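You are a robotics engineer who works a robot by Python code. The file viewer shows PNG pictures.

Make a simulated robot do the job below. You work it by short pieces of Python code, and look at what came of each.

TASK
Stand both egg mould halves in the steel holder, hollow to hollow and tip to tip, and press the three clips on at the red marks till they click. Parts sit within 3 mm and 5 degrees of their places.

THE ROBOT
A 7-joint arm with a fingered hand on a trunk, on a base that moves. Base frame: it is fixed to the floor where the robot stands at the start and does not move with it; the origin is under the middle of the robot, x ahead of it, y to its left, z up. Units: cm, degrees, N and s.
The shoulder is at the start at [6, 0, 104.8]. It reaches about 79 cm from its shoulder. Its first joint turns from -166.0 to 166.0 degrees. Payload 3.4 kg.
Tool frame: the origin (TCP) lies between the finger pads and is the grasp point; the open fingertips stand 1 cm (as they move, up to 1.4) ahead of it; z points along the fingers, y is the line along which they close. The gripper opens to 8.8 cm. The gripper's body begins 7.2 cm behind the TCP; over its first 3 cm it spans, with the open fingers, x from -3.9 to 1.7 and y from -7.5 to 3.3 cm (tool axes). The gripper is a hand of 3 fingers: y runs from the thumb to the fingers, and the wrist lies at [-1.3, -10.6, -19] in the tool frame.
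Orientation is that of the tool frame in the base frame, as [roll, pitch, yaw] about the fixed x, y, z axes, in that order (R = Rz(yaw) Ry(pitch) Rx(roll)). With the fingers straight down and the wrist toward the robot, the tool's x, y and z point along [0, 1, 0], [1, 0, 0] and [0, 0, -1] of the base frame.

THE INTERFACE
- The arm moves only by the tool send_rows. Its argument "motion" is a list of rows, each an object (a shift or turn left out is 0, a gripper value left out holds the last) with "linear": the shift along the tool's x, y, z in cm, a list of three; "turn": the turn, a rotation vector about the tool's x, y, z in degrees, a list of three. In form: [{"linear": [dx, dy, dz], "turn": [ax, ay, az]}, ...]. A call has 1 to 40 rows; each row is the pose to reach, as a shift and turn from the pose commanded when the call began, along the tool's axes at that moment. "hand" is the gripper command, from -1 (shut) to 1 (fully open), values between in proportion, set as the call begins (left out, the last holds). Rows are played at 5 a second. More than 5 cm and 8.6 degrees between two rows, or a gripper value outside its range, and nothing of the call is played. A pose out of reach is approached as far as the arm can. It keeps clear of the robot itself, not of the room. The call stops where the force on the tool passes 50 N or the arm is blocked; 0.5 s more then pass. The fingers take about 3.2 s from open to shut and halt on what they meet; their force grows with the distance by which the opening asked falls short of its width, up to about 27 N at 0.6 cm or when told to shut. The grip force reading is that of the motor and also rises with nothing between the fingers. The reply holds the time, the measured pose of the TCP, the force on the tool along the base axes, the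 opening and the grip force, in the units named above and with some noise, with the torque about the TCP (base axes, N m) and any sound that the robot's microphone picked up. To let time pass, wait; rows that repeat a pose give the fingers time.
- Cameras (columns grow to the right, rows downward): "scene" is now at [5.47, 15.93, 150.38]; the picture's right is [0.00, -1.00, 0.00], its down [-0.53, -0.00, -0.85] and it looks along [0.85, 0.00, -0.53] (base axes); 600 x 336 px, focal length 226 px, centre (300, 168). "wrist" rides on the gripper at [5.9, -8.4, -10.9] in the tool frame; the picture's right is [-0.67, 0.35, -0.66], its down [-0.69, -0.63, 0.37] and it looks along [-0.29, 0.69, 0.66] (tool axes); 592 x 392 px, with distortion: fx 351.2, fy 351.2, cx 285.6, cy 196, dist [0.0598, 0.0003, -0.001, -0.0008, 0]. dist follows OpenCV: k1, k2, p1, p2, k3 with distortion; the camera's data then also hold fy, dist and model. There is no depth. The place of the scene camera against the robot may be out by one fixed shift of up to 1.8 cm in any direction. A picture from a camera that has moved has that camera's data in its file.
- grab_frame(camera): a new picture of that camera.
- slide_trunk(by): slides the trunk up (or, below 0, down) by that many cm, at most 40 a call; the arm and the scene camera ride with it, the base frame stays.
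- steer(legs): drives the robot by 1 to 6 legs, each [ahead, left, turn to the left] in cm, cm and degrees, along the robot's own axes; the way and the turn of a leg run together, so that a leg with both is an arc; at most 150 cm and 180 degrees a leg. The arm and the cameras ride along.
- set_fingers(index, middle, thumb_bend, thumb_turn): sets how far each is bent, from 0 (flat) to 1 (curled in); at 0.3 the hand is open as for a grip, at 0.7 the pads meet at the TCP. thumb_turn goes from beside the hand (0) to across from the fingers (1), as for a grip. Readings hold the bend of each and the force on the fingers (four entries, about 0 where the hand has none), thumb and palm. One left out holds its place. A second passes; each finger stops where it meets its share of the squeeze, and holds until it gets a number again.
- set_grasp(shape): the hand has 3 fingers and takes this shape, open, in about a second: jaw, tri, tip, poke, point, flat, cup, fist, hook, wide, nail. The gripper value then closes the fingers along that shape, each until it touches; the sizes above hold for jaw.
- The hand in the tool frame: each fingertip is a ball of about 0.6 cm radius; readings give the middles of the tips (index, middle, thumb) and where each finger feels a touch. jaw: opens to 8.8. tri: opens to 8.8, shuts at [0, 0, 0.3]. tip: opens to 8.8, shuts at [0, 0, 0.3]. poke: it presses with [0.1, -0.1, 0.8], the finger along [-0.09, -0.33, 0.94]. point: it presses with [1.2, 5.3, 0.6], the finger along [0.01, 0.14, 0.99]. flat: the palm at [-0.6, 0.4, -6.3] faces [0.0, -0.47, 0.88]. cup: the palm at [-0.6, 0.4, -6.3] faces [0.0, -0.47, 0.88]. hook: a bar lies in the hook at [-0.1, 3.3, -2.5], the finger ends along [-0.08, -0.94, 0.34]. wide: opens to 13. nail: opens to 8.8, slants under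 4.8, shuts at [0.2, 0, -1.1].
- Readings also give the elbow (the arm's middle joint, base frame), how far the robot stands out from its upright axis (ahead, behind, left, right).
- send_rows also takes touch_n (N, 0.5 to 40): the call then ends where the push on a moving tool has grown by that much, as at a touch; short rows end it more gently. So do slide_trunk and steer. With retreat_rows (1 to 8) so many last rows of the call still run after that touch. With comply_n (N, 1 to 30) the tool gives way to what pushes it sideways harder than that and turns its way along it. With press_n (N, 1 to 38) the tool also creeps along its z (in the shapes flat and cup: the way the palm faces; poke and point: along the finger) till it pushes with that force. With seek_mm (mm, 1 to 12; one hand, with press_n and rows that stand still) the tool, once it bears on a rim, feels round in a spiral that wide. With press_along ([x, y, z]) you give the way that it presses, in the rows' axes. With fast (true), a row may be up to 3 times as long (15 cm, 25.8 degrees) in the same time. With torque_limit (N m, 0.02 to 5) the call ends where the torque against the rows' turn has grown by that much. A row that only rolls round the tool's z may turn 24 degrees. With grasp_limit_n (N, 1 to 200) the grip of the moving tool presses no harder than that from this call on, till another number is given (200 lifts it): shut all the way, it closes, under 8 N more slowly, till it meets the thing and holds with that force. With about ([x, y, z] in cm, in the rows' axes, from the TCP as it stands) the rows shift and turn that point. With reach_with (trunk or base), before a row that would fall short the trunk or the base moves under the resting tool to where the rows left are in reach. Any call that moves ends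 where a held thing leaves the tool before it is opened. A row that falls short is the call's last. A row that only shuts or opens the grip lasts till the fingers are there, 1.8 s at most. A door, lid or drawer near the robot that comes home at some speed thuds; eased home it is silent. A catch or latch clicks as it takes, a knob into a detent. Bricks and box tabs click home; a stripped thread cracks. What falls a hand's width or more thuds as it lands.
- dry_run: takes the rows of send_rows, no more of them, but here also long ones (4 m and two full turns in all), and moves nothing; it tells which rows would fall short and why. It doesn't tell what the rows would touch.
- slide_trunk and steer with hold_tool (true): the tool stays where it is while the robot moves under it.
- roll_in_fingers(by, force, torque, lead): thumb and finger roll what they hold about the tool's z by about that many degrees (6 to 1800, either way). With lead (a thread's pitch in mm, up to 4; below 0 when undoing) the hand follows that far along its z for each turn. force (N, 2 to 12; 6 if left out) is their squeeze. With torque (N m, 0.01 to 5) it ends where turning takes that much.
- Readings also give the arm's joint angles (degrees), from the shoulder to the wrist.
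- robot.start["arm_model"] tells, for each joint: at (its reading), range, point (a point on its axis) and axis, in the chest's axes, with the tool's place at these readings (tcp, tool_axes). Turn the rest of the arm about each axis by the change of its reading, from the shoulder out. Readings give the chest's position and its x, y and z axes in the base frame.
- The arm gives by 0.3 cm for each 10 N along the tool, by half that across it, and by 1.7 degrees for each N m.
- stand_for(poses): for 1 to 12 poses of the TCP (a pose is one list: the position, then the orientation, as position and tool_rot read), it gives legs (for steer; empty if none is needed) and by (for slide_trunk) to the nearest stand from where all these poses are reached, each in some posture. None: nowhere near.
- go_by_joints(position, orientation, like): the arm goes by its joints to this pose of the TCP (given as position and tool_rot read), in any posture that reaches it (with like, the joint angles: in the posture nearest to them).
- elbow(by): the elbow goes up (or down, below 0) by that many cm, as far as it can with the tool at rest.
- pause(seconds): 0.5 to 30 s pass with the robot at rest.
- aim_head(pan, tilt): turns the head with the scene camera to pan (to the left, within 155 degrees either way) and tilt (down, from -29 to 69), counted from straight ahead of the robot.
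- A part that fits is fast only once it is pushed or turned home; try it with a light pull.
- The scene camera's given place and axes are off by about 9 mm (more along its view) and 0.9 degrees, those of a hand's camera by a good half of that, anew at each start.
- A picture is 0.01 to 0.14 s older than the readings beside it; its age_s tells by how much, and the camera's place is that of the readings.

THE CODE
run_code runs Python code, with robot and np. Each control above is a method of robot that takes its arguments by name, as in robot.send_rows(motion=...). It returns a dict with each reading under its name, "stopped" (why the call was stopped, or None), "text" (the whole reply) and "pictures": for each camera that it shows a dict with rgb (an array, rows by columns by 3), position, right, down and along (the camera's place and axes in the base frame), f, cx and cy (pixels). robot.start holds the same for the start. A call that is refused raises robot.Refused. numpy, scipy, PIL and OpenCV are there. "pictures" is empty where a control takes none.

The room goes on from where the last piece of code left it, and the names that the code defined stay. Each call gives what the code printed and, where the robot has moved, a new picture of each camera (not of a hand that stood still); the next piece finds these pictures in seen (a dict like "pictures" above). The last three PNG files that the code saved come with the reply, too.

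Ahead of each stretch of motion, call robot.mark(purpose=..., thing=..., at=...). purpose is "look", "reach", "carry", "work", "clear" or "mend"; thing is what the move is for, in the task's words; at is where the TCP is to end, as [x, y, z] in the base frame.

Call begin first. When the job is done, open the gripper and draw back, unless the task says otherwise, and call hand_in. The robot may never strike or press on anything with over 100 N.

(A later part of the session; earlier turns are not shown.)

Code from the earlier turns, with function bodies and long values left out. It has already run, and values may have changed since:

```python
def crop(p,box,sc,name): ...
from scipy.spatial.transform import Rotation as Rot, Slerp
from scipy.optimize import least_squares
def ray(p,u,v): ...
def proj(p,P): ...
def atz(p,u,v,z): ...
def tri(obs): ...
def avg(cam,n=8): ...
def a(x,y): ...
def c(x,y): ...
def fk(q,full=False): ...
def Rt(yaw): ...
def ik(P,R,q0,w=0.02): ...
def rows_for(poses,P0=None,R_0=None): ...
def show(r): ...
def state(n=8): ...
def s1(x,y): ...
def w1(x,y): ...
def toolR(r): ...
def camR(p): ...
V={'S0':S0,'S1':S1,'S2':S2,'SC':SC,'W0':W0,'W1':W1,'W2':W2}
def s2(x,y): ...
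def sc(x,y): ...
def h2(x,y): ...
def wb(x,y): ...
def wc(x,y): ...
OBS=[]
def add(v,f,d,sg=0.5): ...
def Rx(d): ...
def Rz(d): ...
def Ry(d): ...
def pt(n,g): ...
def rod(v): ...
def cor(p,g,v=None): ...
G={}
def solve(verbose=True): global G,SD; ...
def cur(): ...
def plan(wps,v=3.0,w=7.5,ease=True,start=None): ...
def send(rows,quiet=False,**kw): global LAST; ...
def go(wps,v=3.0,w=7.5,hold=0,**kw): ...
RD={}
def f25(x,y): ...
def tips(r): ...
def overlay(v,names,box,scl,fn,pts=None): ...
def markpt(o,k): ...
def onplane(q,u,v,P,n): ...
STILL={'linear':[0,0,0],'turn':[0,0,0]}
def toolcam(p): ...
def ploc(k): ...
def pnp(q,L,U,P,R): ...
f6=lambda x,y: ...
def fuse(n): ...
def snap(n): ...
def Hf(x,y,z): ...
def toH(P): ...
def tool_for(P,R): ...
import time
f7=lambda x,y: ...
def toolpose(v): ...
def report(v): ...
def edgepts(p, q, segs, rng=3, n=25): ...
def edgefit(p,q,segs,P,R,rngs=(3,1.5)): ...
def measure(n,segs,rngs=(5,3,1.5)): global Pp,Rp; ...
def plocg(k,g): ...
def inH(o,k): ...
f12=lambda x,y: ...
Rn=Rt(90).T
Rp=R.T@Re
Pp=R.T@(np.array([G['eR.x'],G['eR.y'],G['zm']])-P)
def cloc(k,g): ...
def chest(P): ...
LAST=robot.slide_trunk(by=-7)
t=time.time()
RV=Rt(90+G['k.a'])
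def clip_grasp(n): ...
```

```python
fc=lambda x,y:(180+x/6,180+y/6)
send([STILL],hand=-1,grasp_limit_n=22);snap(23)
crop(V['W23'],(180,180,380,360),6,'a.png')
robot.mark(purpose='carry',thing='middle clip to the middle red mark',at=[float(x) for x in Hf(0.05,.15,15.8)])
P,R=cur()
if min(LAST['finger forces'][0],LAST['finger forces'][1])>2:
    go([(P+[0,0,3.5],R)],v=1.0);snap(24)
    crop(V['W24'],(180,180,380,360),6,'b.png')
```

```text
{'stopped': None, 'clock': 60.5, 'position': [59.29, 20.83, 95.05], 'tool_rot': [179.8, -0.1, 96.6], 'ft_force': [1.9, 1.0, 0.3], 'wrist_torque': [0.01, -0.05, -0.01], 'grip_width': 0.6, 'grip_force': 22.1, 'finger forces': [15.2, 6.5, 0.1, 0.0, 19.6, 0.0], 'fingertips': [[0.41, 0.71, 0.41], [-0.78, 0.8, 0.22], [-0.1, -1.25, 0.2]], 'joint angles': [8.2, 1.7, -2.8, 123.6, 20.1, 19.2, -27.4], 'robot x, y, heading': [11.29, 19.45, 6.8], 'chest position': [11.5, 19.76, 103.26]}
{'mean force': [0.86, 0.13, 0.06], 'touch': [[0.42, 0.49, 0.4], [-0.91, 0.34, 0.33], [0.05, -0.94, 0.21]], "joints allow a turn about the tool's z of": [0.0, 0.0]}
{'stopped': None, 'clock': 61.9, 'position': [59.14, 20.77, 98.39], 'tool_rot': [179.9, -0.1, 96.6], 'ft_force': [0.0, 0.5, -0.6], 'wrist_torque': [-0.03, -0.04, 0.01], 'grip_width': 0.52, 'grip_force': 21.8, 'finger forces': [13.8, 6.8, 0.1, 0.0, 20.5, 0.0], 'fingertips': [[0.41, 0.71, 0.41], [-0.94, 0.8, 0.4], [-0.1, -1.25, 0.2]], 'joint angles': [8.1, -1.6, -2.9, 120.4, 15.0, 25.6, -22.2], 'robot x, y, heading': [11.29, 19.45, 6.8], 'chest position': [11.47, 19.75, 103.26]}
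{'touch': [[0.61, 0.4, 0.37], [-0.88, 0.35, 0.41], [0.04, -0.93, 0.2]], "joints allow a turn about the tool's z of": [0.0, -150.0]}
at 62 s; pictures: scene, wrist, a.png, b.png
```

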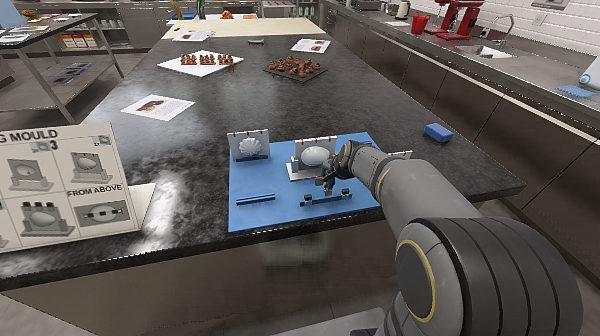

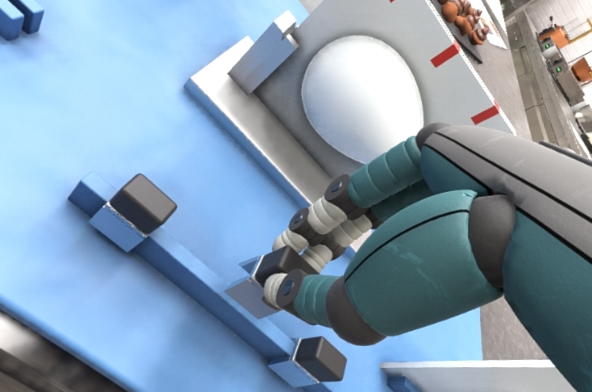

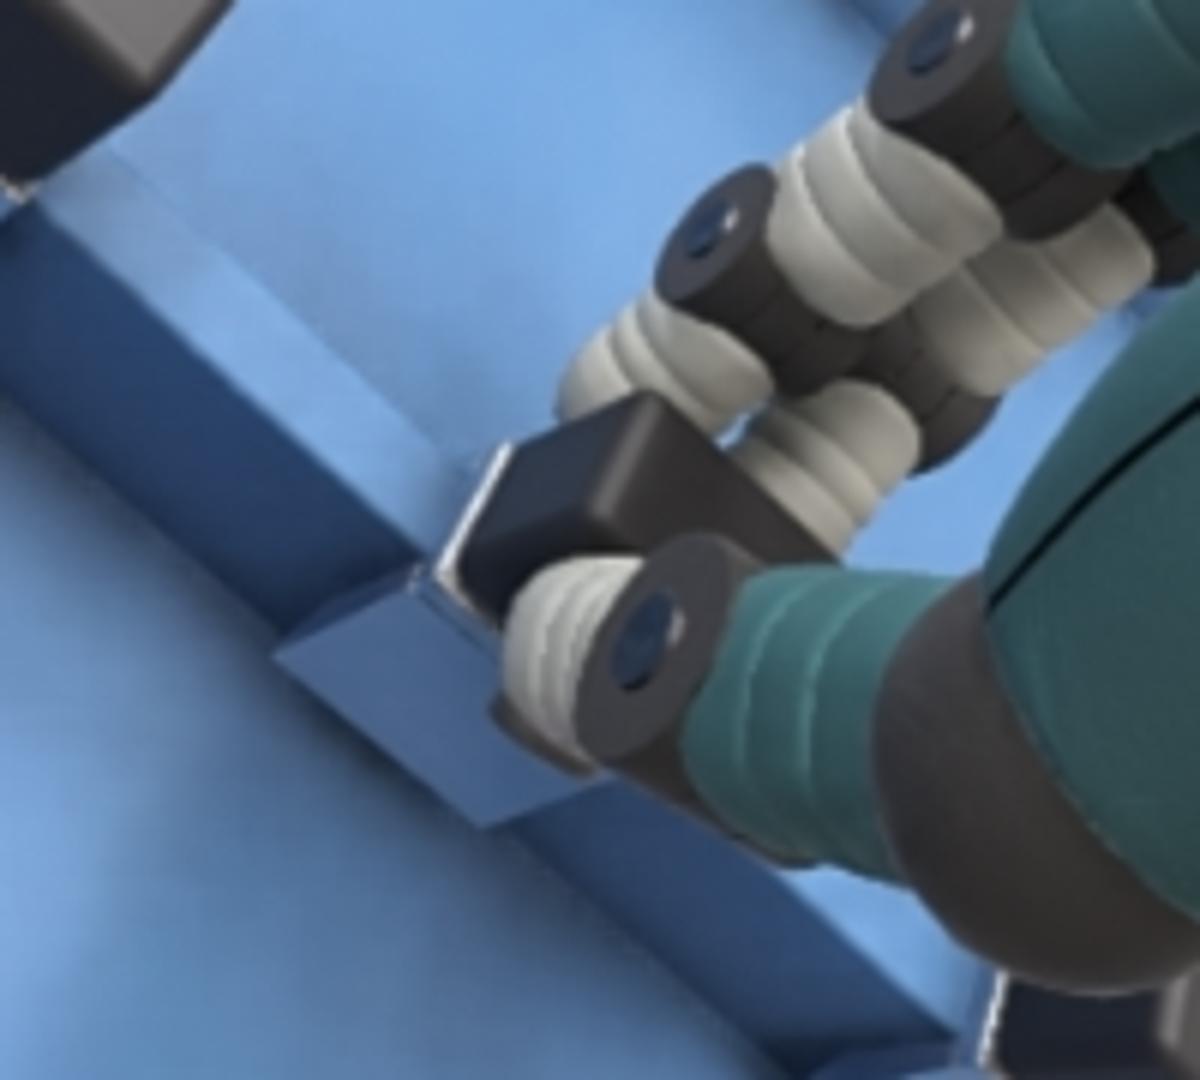

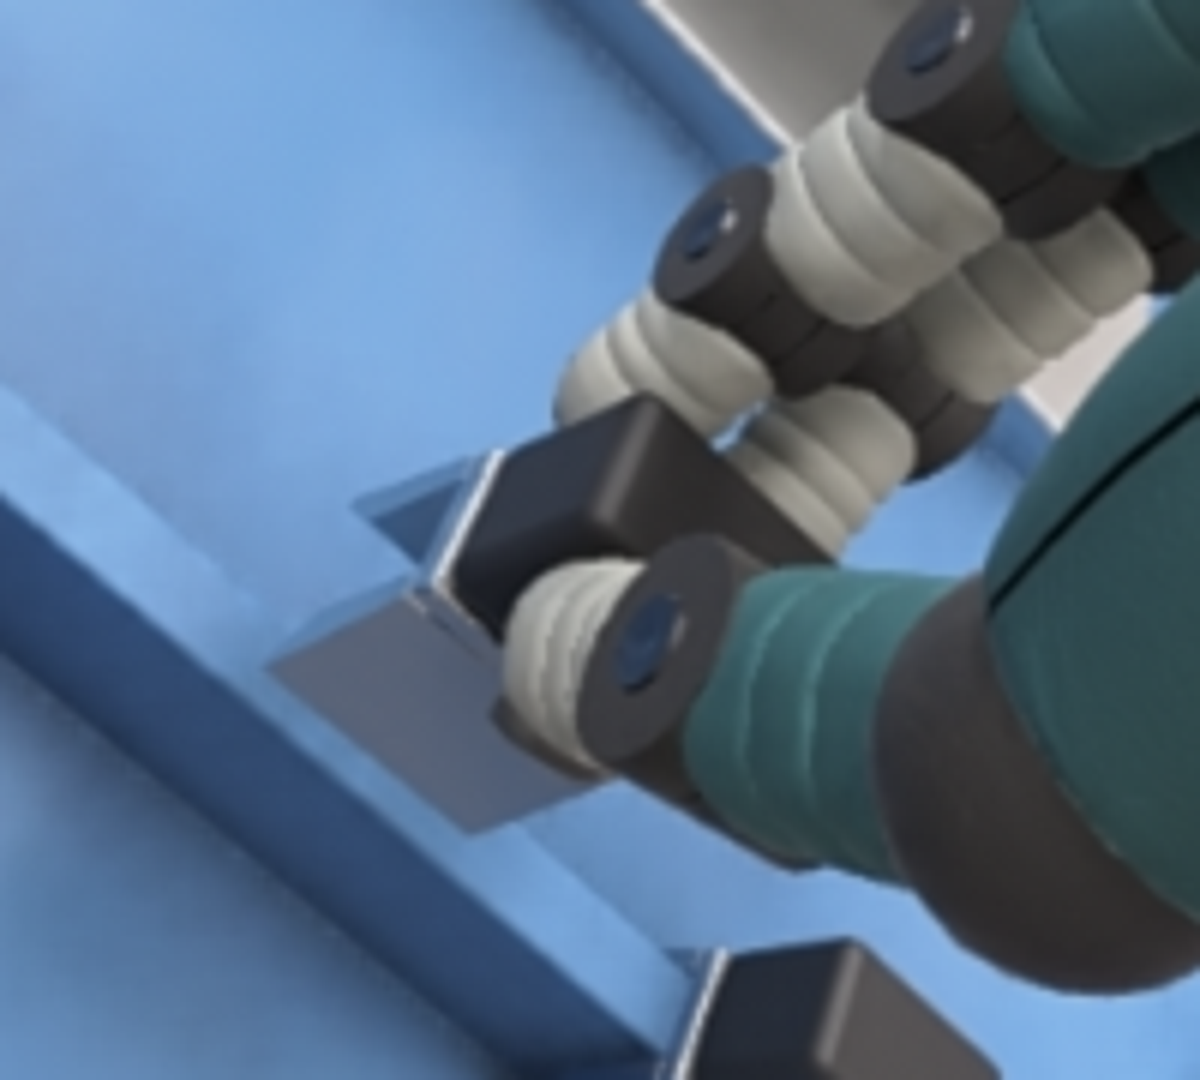

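```python
def clip_pose(n,d):
    global Pp,Rp
    Pp,Rp=pnp(toolcam(V['W%s'%n]),[cloc(k,G) for k in d],[fc(*v) for v in d.values()],np.array([-.2,-.2,-.55]),Rn)
    print('clip in hand',Pp,np.degrees(Rot.from_matrix(Rp@Rn.T).as_rotvec()),'mouth',Pp+Rp@[0,0,-G['k.L']])
clip_pose(22,{'lFL':(274,636),'tBL':(660,372),'tFL':(606,505),'bFL':(460,555),'bBL':(519,433),'tBR':(857,566)})
clip_pose(24,{'lFL':(266,668),'lFR':(470,835),'lBL':(350,503),'tBL':(646,386),'tFL':(595,522),'bFL':(448,585),'bBL':(505,455)})
def markH(k): return (toH(pt('A.'+k,G))+toH(pt('B.'+k,G)))/2
print([markH(k) for k in('mL','mC','mR')])
RH=Rz(G['h.a'])
def clip_at(k,dz,dx=0,dy=0): # dz: mouth above the mould's top edge
    return tool_for(Hf(*(markH(k)+[dx,dy,dz+G['k.L']])),RH)
wps=[clip_at('mC',-3,-11),clip_at('mC',1.8,-5),clip_at('mC',1.7,-1),clip_at('mC',.7)]
print(robot.dry_run(motion=rows_for(wps,*cur()))['text'])
send(plan(wps,v=2.5));snap(25)
crop(V['W25'],(180,180,380,360),6,'a.png')
crop(V['W25'],(0,110,440,392),3.3,'b.png')
```

```text
res [-0.   0.2  0.7  0.5 -0.3 -0.2 -0.4  0.1  0.3 -0.2 -0.2 -0.4]
clip in hand [-0.26  0.01 -0.39] [-0.38  0.78 -0.57] mouth [-0.21  0.03  3.22]
res [-0.2  0.9 -0.  -0.1  0.3 -0.6  0.   0.7  0.  -0.3  0.  -0.7 -0.2 -0. ]
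clip in hand [-0.32  0.02 -0.2 ] [ 2.31 -0.01 -2.51] mouth [-0.33 -0.12  3.4 ]
[array([ 0.09,  4.6 , 12.5 ]), array([ 0.1 ,  0.03, 12.5 ]), array([ 0.1 , -4.54, 12.5 ])]
every row is in reach
fingertips at the last pose, as now bent (base frame): [[74.7, 23.2, 108.9], [74.9, 21.8, 108.9], [72.9, 22.6, 109.0]]
{'stopped': None, 'clock': 64.5, 'position': [74.21, 22.71, 109.34], 'tool_rot': [177.8, 0.1, 94.0], 'ft_force': [-0.6, -0.2, -0.3], 'wrist_torque': [-0.01, -0.01, 0.0], 'grip_width': 0.46, 'grip_force': 22.2, 'finger forces': [13.8, 6.5, 0.0, 0.0, 20.2, 0.0], 'fingertips': [[0.41, 0.71, 0.41], [-0.94, 0.8, 0.4], [-0.1, -1.25, 0.2]], 'joint angles': [6.0, 25.8, -1.2, 65.6, 4.0, 49.6, -5.5], 'robot x, y, heading': [11.29, 19.45, 6.8], 'chest position': [11.51, 19.76, 103.26]}
{'touch': [[0.48, 0.43, 0.37], [-0.92, 0.41, 0.32], [0.18, -0.9, 0.23]], "joints allow a turn about the tool's z of": [70.0, -50.0]}
at 64 s; pictures: scene, wrist, a.png, b.png
```

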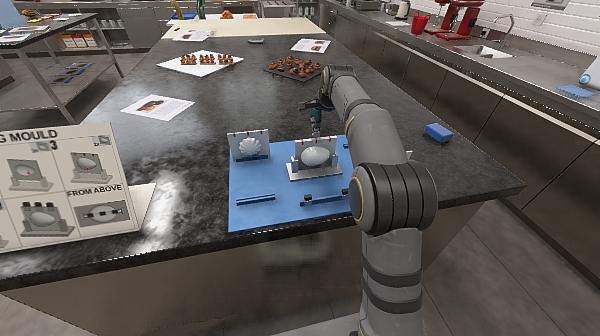

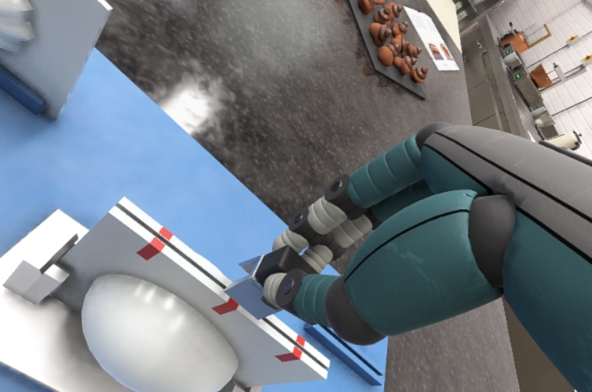

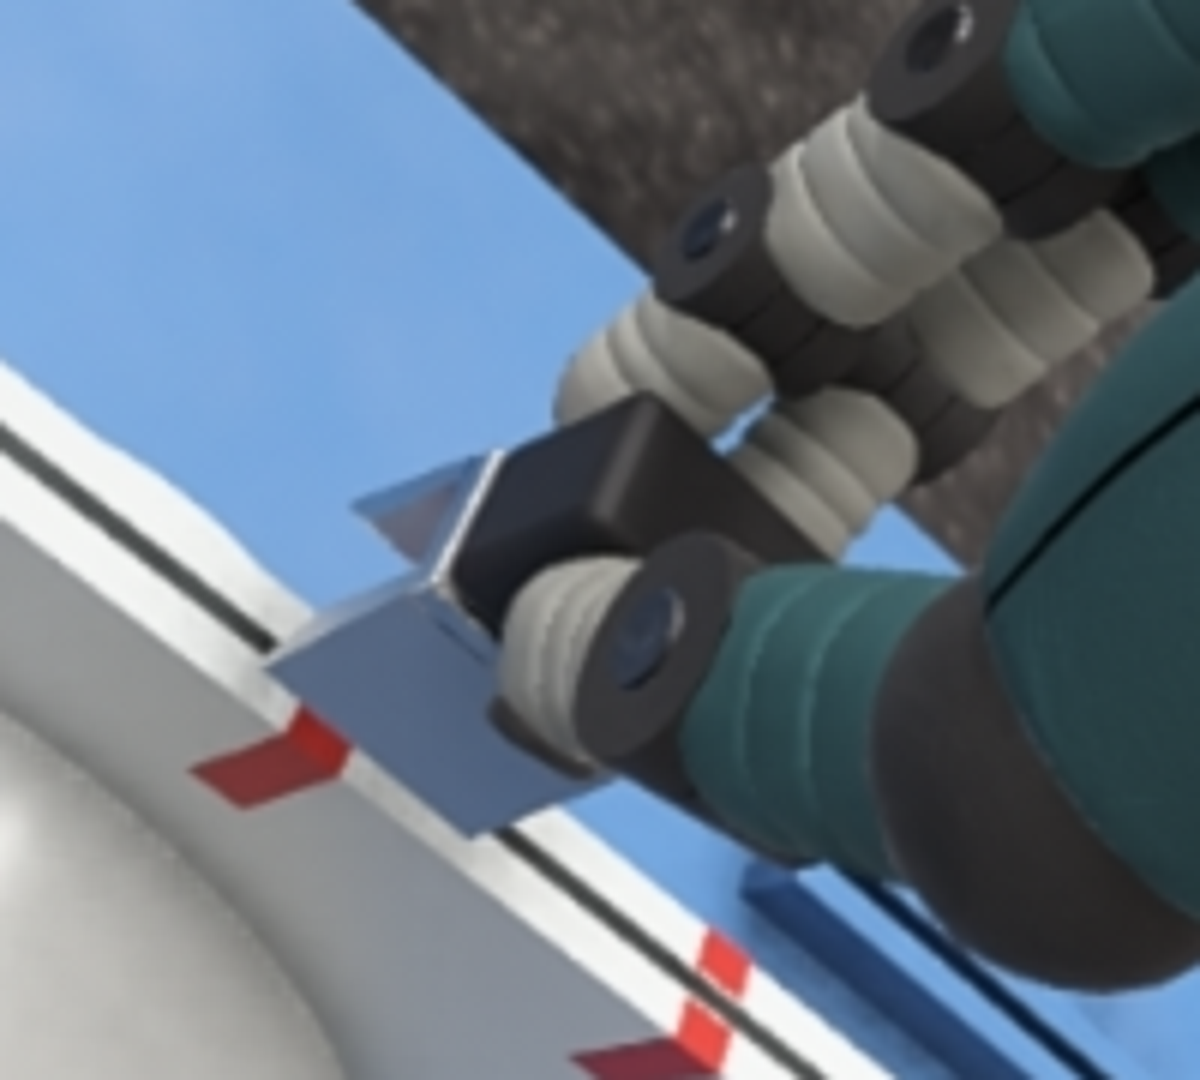

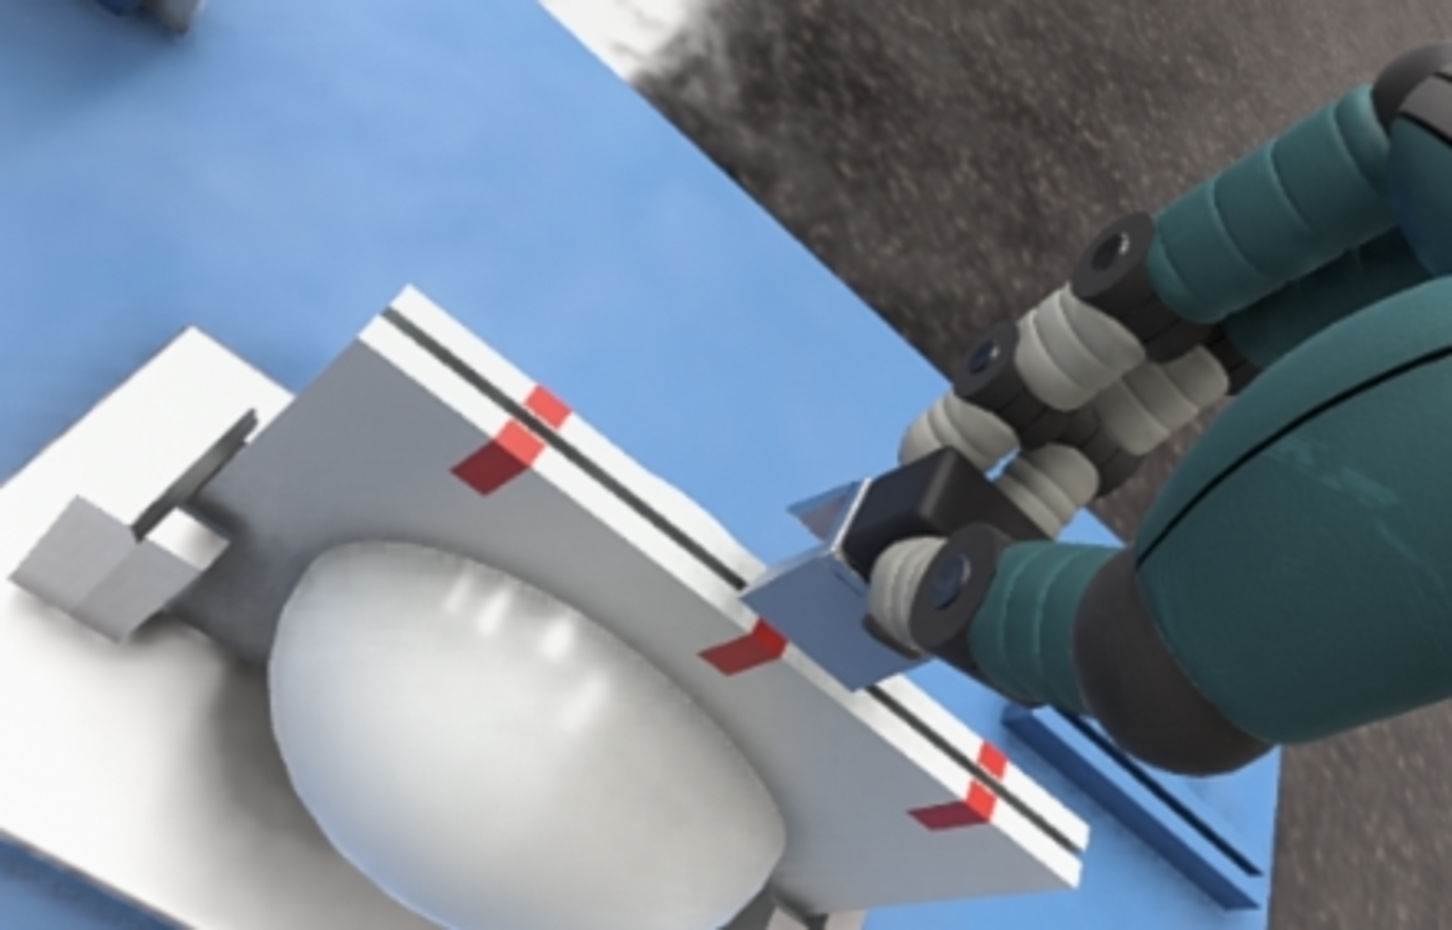

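```python
add('W25',f7,{'A.TLf':(388,305),'A.TLb':(409,284),'A.mL':(548,406),'A.mR':(992,761),'B.TLf':(357,337),'B.TLb':(380,315),'B.mL':(520,443),'B.mR':(982,801),'B.TRf':(1076,890),'B.TRb':(1082,861),'A.TRf':(1084,853),'A.TRb':(1090,826),'h.BL':(191,325),'h.LwBt':(255,406),'h.LwFt':(129,528),'h.LiFc':(203,571),'h.LiFb':(121,645),'h.LoFt':(77,493),'h.LoFb':(7,579),'h.LiFs':(231,541)},.4)
solve(False)
def clip_pose(n,d,z0=-.52):
    global Pp,Rp
    q=toolcam(V['W%s'%n]);L=np.array([cloc(k,G) for k in d]);U=np.array([fc(*v) for v in d.values()])
    ft=np.array(RD[n]['fingertips']);ym=((2*ft[0,1]+ft[1,1])/3+ft[2,1])/2
    def f(x):
        R=rod(x[3:])@Rn
        return np.r_[(proj(q,L@R.T+x[:3])-U).ravel()/.6,(x[2]-z0)/.1 if z0 is not None else 0,((x[:3]+R@[0,0,-.8])[1]-ym)/.06]
    o=least_squares(f,np.array([-.2,-.2,-.55,0,0,0]));Pp=o.x[:3];Rp=rod(o.x[3:])@Rn
    print('res',o.fun.round(1));print('clip in hand',Pp,o.x[3:])
def clip_report(n,k,pose=None):
    P,R=pose or toolpose('W%s'%n)
    print('top',toH(P+R@Pp)-markH(k),'mouth',toH(P+R@(Pp+Rp@[0,0,-G['k.L']]))-markH(k),'rot',np.degrees(Rot.from_matrix(Rz(-G['h.a'])@R@Rp).as_rotvec()))
clip_pose(25,{'lFL':(263,668),'lFR':(470,838),'lBL':(350,505),'tBL':(646,385),'tFL':(595,522),'bFL':(447,583),'bBL':(505,455)})
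clip_report(25,'mC');print(markH('mC'),toolpose('W25')[0])
```

```text
rms 0.86 bad [('S0', 'eL.BL', [0.3, 1.3]), ('S0', 'eL.BR', [0.4, 1.2]), ('W0', 'eR.BL', [-1.2, 0.0]), ('W2', 'h.FR', [1.3, -0.1]), ('W3', 'eL.TRf', [-0.3, -1.1]), ('W3', 'c1.rBL', [1.1, -0.0]), ('W4', 'eL.BLb', [1.3, 0.0]), ('W4', 'tip0', [-1.4, -0.1]), ('W4', 'tip1', [1.1, 1.2]), ('W7', 'h.RiBsb', [-1.2, 0.1]), ('W15', 'h.LoFb', [-0.3, 1.2]), ('W20', 'h.FR', [1.4, -0.1]), ('W20', 'h.RiFb', [-0.7, 1.5]), ('W20', 'c1.lFR', [1.1, -0.1]), ('W21', 'h.FL', [0.8, -1.1]), ('W21', 'h.FR', [1.0, -0.7]), ('W25', 'B.TRb', [-0.1, 1.1]), ('W25', 'h.LiFb', [-1.4, -0.4])]
res [-0.6  2.   0.2  0.6  0.6 -2.   0.6  0.6 -0.2 -0.3 -0.4 -0.4 -0.1 -0.5  0.5  0.8]
clip in hand [-0.19 -0.18 -0.47] [ 1.68 -0.41 -2.15]
top [-0.04  0.11  4.69] mouth [-0.01  0.08  1.08] rot [-0.54 -0.48 -0.5 ]
[ 0.09  0.02 12.5 ] [ 74.21  22.6  109.32]
at 64 s; pictures: none, as the robot has not moved
```

```python
robot.mark(purpose='work',thing='middle clip',at=[float(x) for x in clip_at('mC',-1.6)[0]])
RH=Rz(G['h.a'])
send(plan([clip_at('mC',.3),clip_at('mC',-1.7)],v=.3,w=1,start=toolpose('W25')),touch_n=6);snap(26)
print(LAST['text'][:400])
crop(V['W26'],(180,180,380,360),6,'a.png')
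crop(V['W26'],(0,110,440,392),3.3,'b.png')
clip_report(26,'mC')
```

```text
{'stopped': None, 'clock': 67.0, 'position': [74.06, 22.54, 106.55], 'tool_rot': [178.2, -0.5, 94.7], 'ft_force': [0.4, -0.5, 3.4], 'wrist_torque': [-0.02, 0.06, 0.05], 'grip_width': 0.52, 'grip_force': 21.6, 'finger forces': [14.1, 7.9, 0.1, 0.1, 21.5, 0.1], 'fingertips': [[0.41, 0.71, 0.41], [-1.05, 0.73, 0.3], [0.1, -1.19, 0.27]], 'joint angles': [7.0, 25.8, -0.4, 70.4, 5.4, 45.1, -7.4], 'robot x, y, heading': [11.29, 19.45, 6.8], 'chest position': [11.48, 19.75, 103.27]}
{'touch': [[0.46, 0.43, 0.35], [-0.97, 0.34, 0.28], [0.05, -0.92, 0.2]], "joints allow a turn about the tool's z of": [70.0, -50.0]}
clock: 67.0
position: [74.06, 22.54, 106.55]
tool_rot: [178.2, -0.5, 94.7]
ft_force: [0.4, -0.5, 3.4]
wrist_torque: [-0.02, 0.06, 0.05]
grip_width: 0.52
grip_force: 21.6
shape: jaw
bend: [0.68, 0.69, 0.63, 1.0]
finger forces: [14.1, 7.9, 0.1, 0.1, 21.5, 0.1]
fingertips: [[0.41, 0.71, 0.41], [-1.05, 0.73, 0.3], [0.1, -1.19, 0.27]]
touch: [[0.46, 0.43, 0.35], [-0.97, 0.34, 0.28], [0.05, -0.92, 0.2]]
top [-0.14  0.04  1.92] mouth [-0.13  0.05 -1.68] rot [ 0.11 -0.17  0.2 ]
at 67 s; pictures: scene, wrist, a.png, b.png
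```

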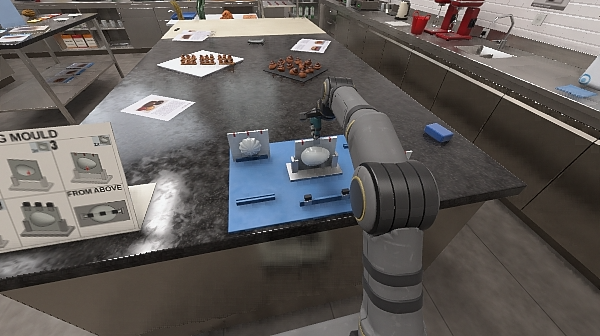

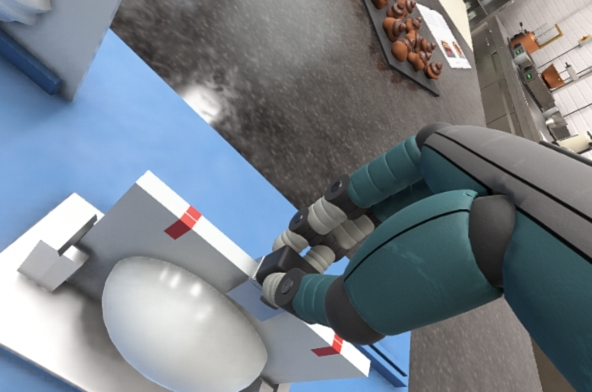

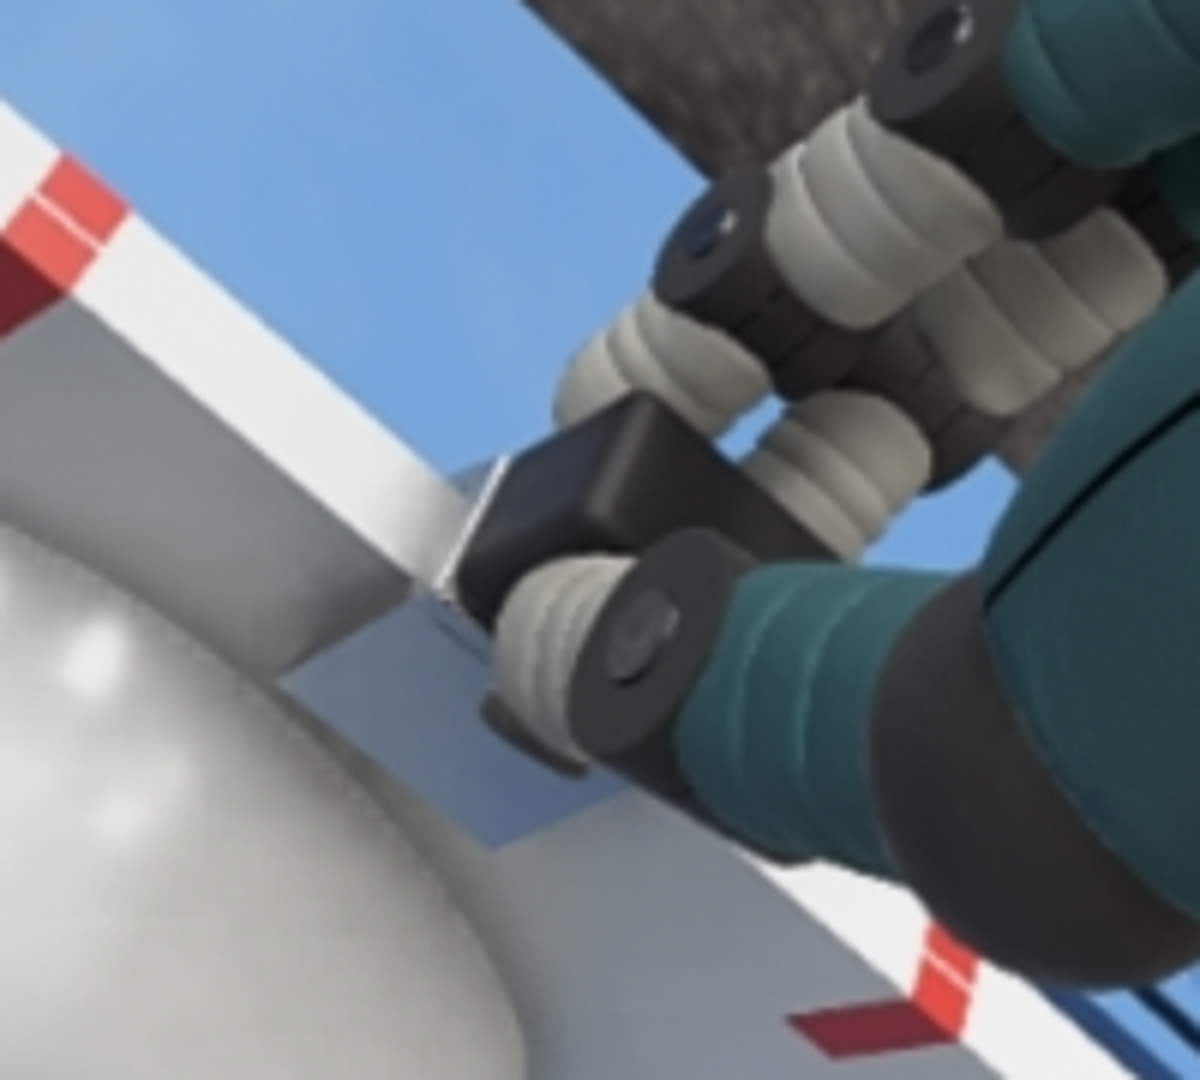

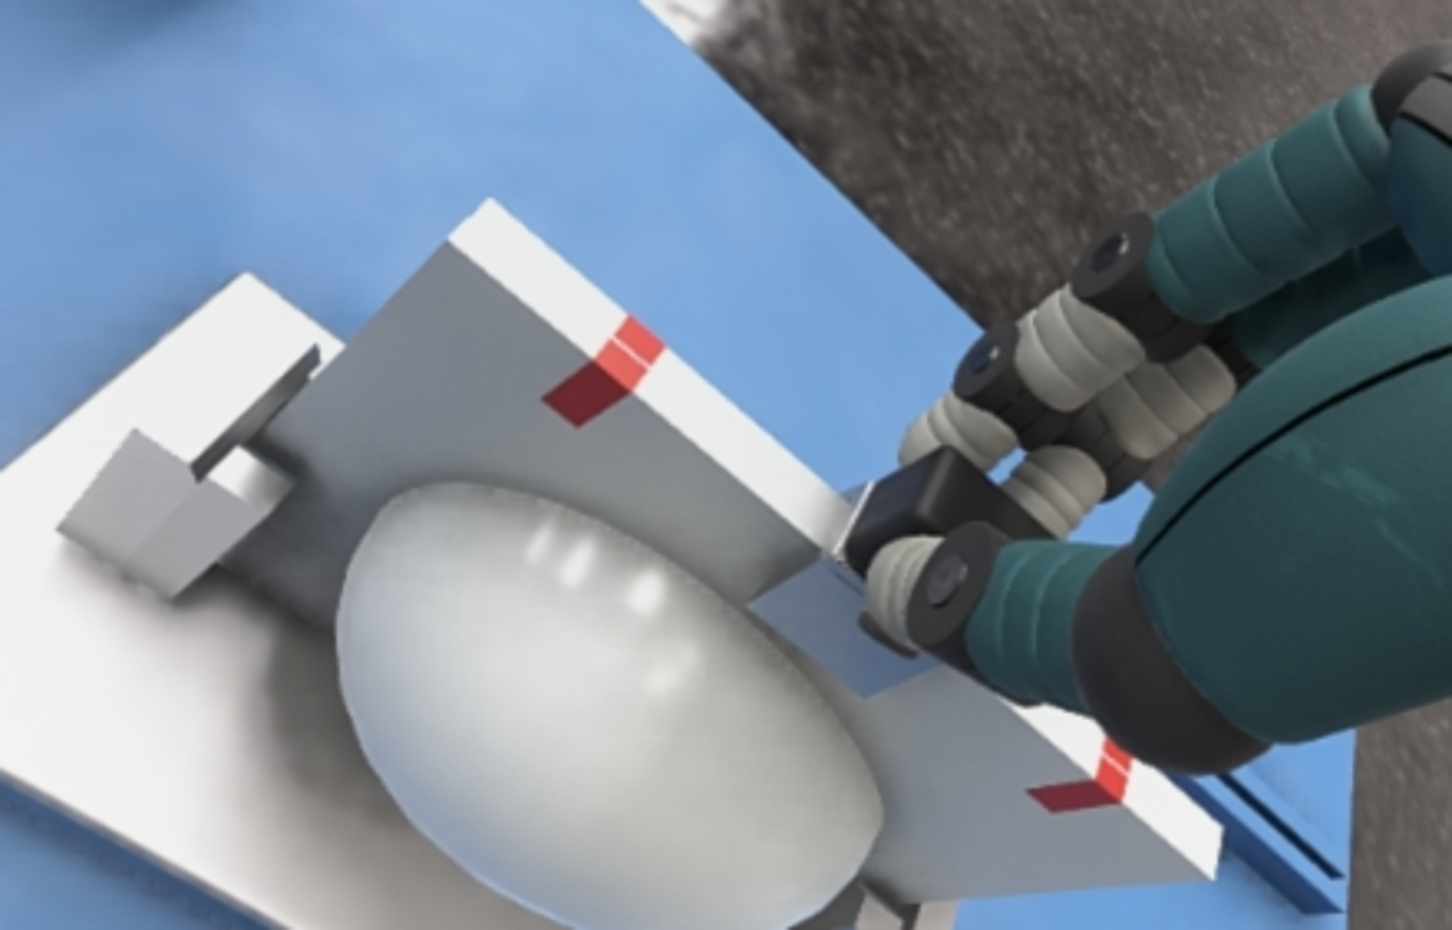

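```python
P,R=cur()
send(plan([(P+[0,0,-.9],R)],v=.15,ease=False),touch_n=14);snap(27)
print(LAST['text'])
crop(V['W27'],(180,180,380,360),6,'a.png')
crop(V['W27'],(0,110,440,392),3.3,'b.png')
clip_report(27,'mC')
```

```text
{'stopped': None, 'clock': 68.9, 'position': [74.14, 22.42, 106.56], 'tool_rot': [177.6, -0.7, 94.6], 'ft_force': [0.8, -0.2, 15.2], 'wrist_torque': [-0.01, 0.06, 0.01], 'grip_width': 0.53, 'grip_force': 22.7, 'finger forces': [16.2, 7.2, 0.0, 0.0, 22.3, 0.0], 'fingertips': [[0.41, 0.71, 0.41], [-0.92, 0.73, 0.28], [0.1, -1.19, 0.27]], 'joint angles': [7.1, 25.7, -0.4, 71.2, 5.5, 44.1, -7.4], 'robot x, y, heading': [11.29, 19.45, 6.8], 'chest position': [11.44, 19.75, 103.2]}
{'touch': [[0.49, 0.32, 0.4], [-0.9, 0.46, 0.34], [0.15, -0.89, 0.23]], "joints allow a turn about the tool's z of": [70.0, -60.0], 'heard': 'snap'}
clock: 68.9
position: [74.14, 22.42, 106.56]
tool_rot: [177.6, -0.7, 94.6]
ft_force: [0.8, -0.2, 15.2]
wrist_torque: [-0.01, 0.06, 0.01]
grip_width: 0.53
grip_force: 22.7
shape: jaw
bend: [0.68, 0.69, 0.63, 1.0]
finger forces: [16.2, 7.2, 0.0, 0.0, 22.3, 0.0]
fingertips: [[0.41, 0.71, 0.41], [-0.92, 0.73, 0.28], [0.1, -1.19, 0.27]]
touch: [[0.49, 0.32, 0.4], [-0.9, 0.46, 0.34], [0.15, -0.89, 0.23]]
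joint angles: [7.1, 25.7, -0.4, 71.2, 5.5, 44.1, -7.4]
elbow: [31.75, 20.04, 125.24]
joints allow a turn about the tool's z of: [70.0, -60.0]
trunk travel left (down, up): [-50.6, 8.4]
robot x, y, heading: [11.29, 19.45, 6.8]
stands out: [66.6, 26.0, 27.7, 26.3]
chest position: [11.44, 19.75, 103.2]
chest axes: [[0.9926, 0.1217, 0.0013], [-0.1217, 0.9926, -0.0004], [-0.0014, 0.0003, 1.0]]
head pan, tilt: [-11.9, 42.0]
heard: snap
top [-0.15 -0.07  1.89] mouth [-0.11 -0.06 -1.72] rot [ 0.17 -0.7   0.05]
at 69 s; pictures: scene, wrist, a.png, b.png
```

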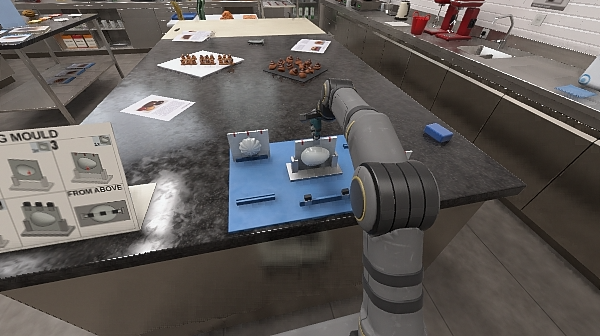

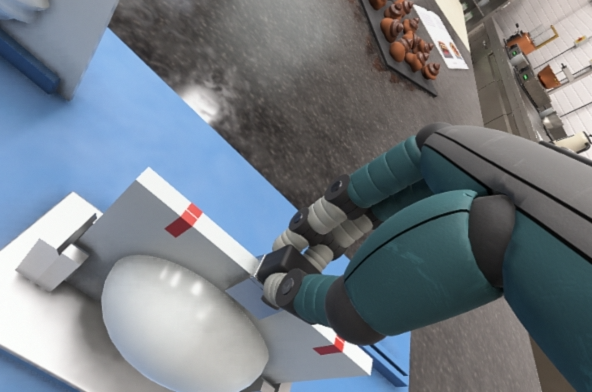

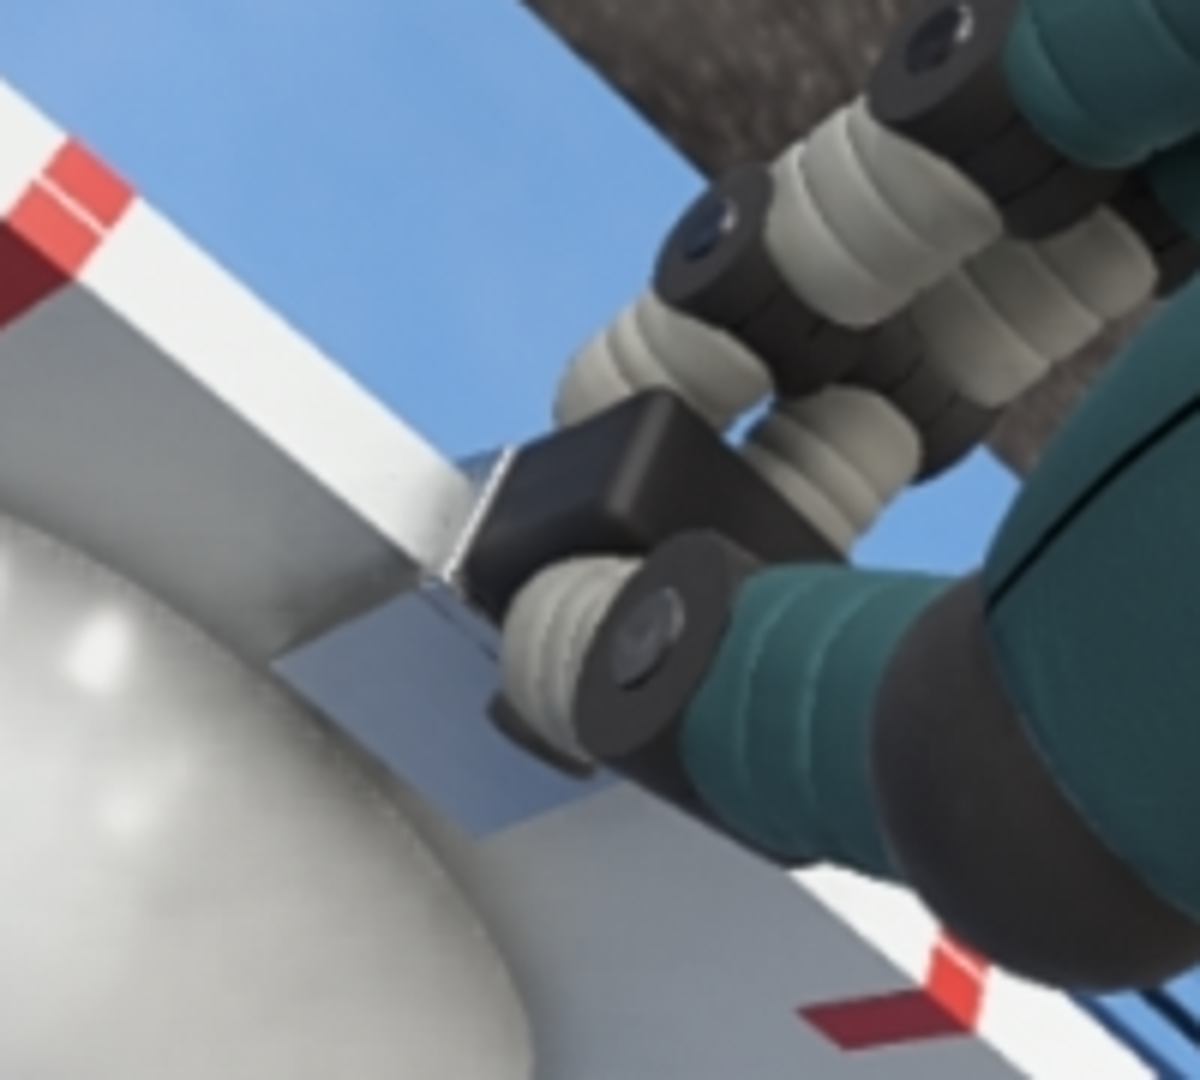

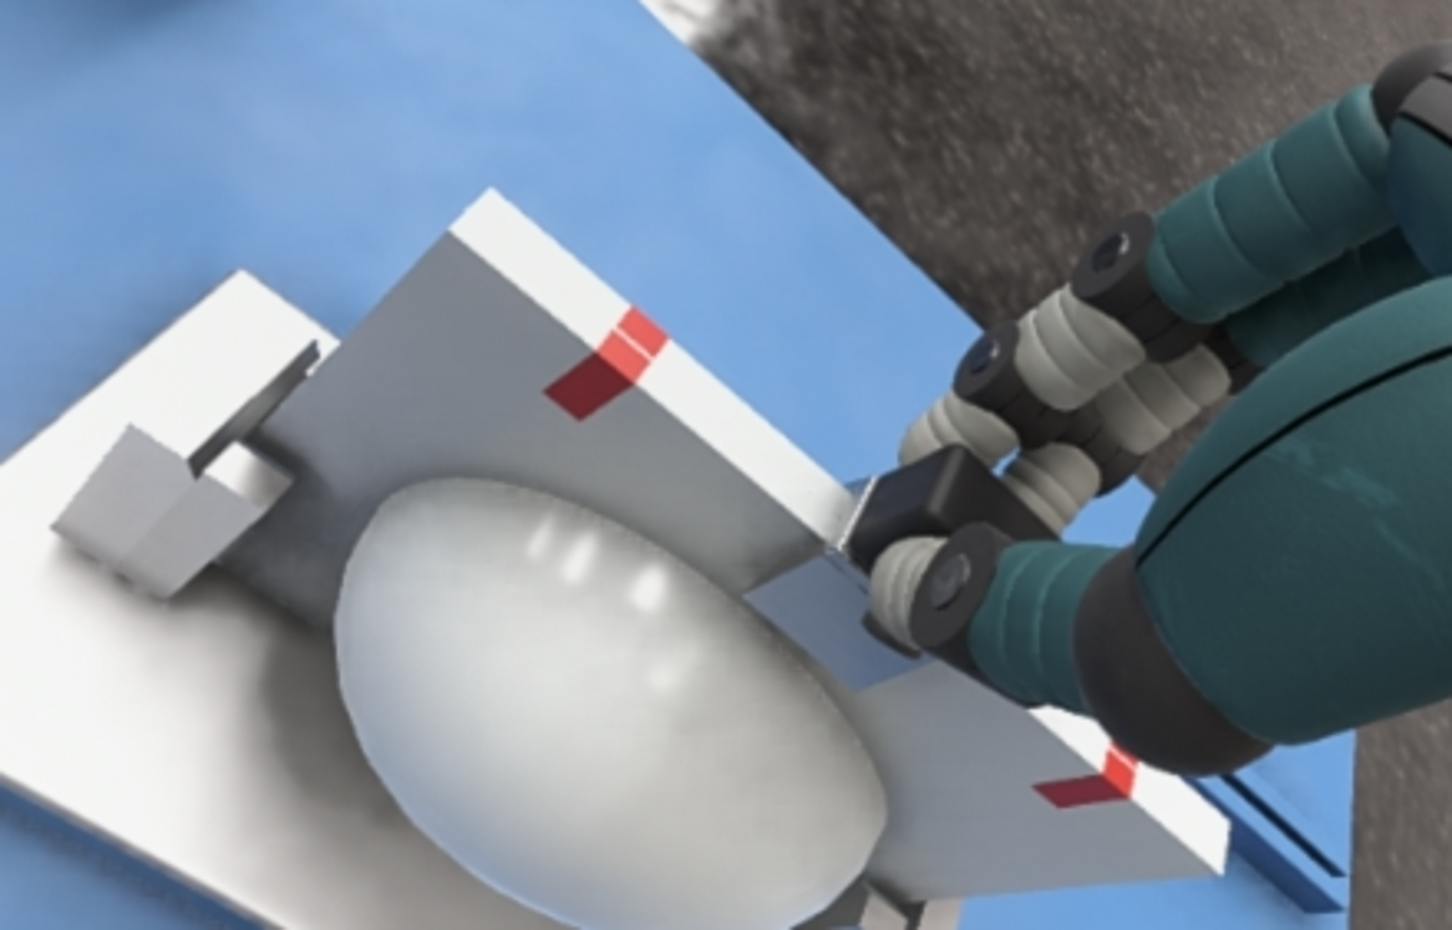

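```python
def up(d,v=.3,**kw):
    P,R=cur();return send(plan([(P+[0,0,d],R)],v=v,ease=False),quiet=True,**kw)
def brief(): print(LAST['position'],LAST['ft_force'],LAST.get('heard'),LAST['stopped'],LAST['grip_width'])
up(.75);brief()
if LAST['ft_force'][2]>-2:
    up(.25+max(0,LAST['ft_force'][2]+1.5)/16,v=.15,touch_n=max(LAST['ft_force'][2],0)+4);brief()
snap(28)
crop(V['W28'],(180,180,380,360),6,'a.png')
crop(V['W28'],(0,110,440,392),3.3,'b.png')
```

```text
[74.2, 22.43, 106.54] [-0.8, -0.2, 5.2] None None 0.53
[74.26, 22.61, 106.79] [0.2, 0.6, -2.8] None None 0.5
at 71 s; pictures: scene, wrist, a.png, b.png
```

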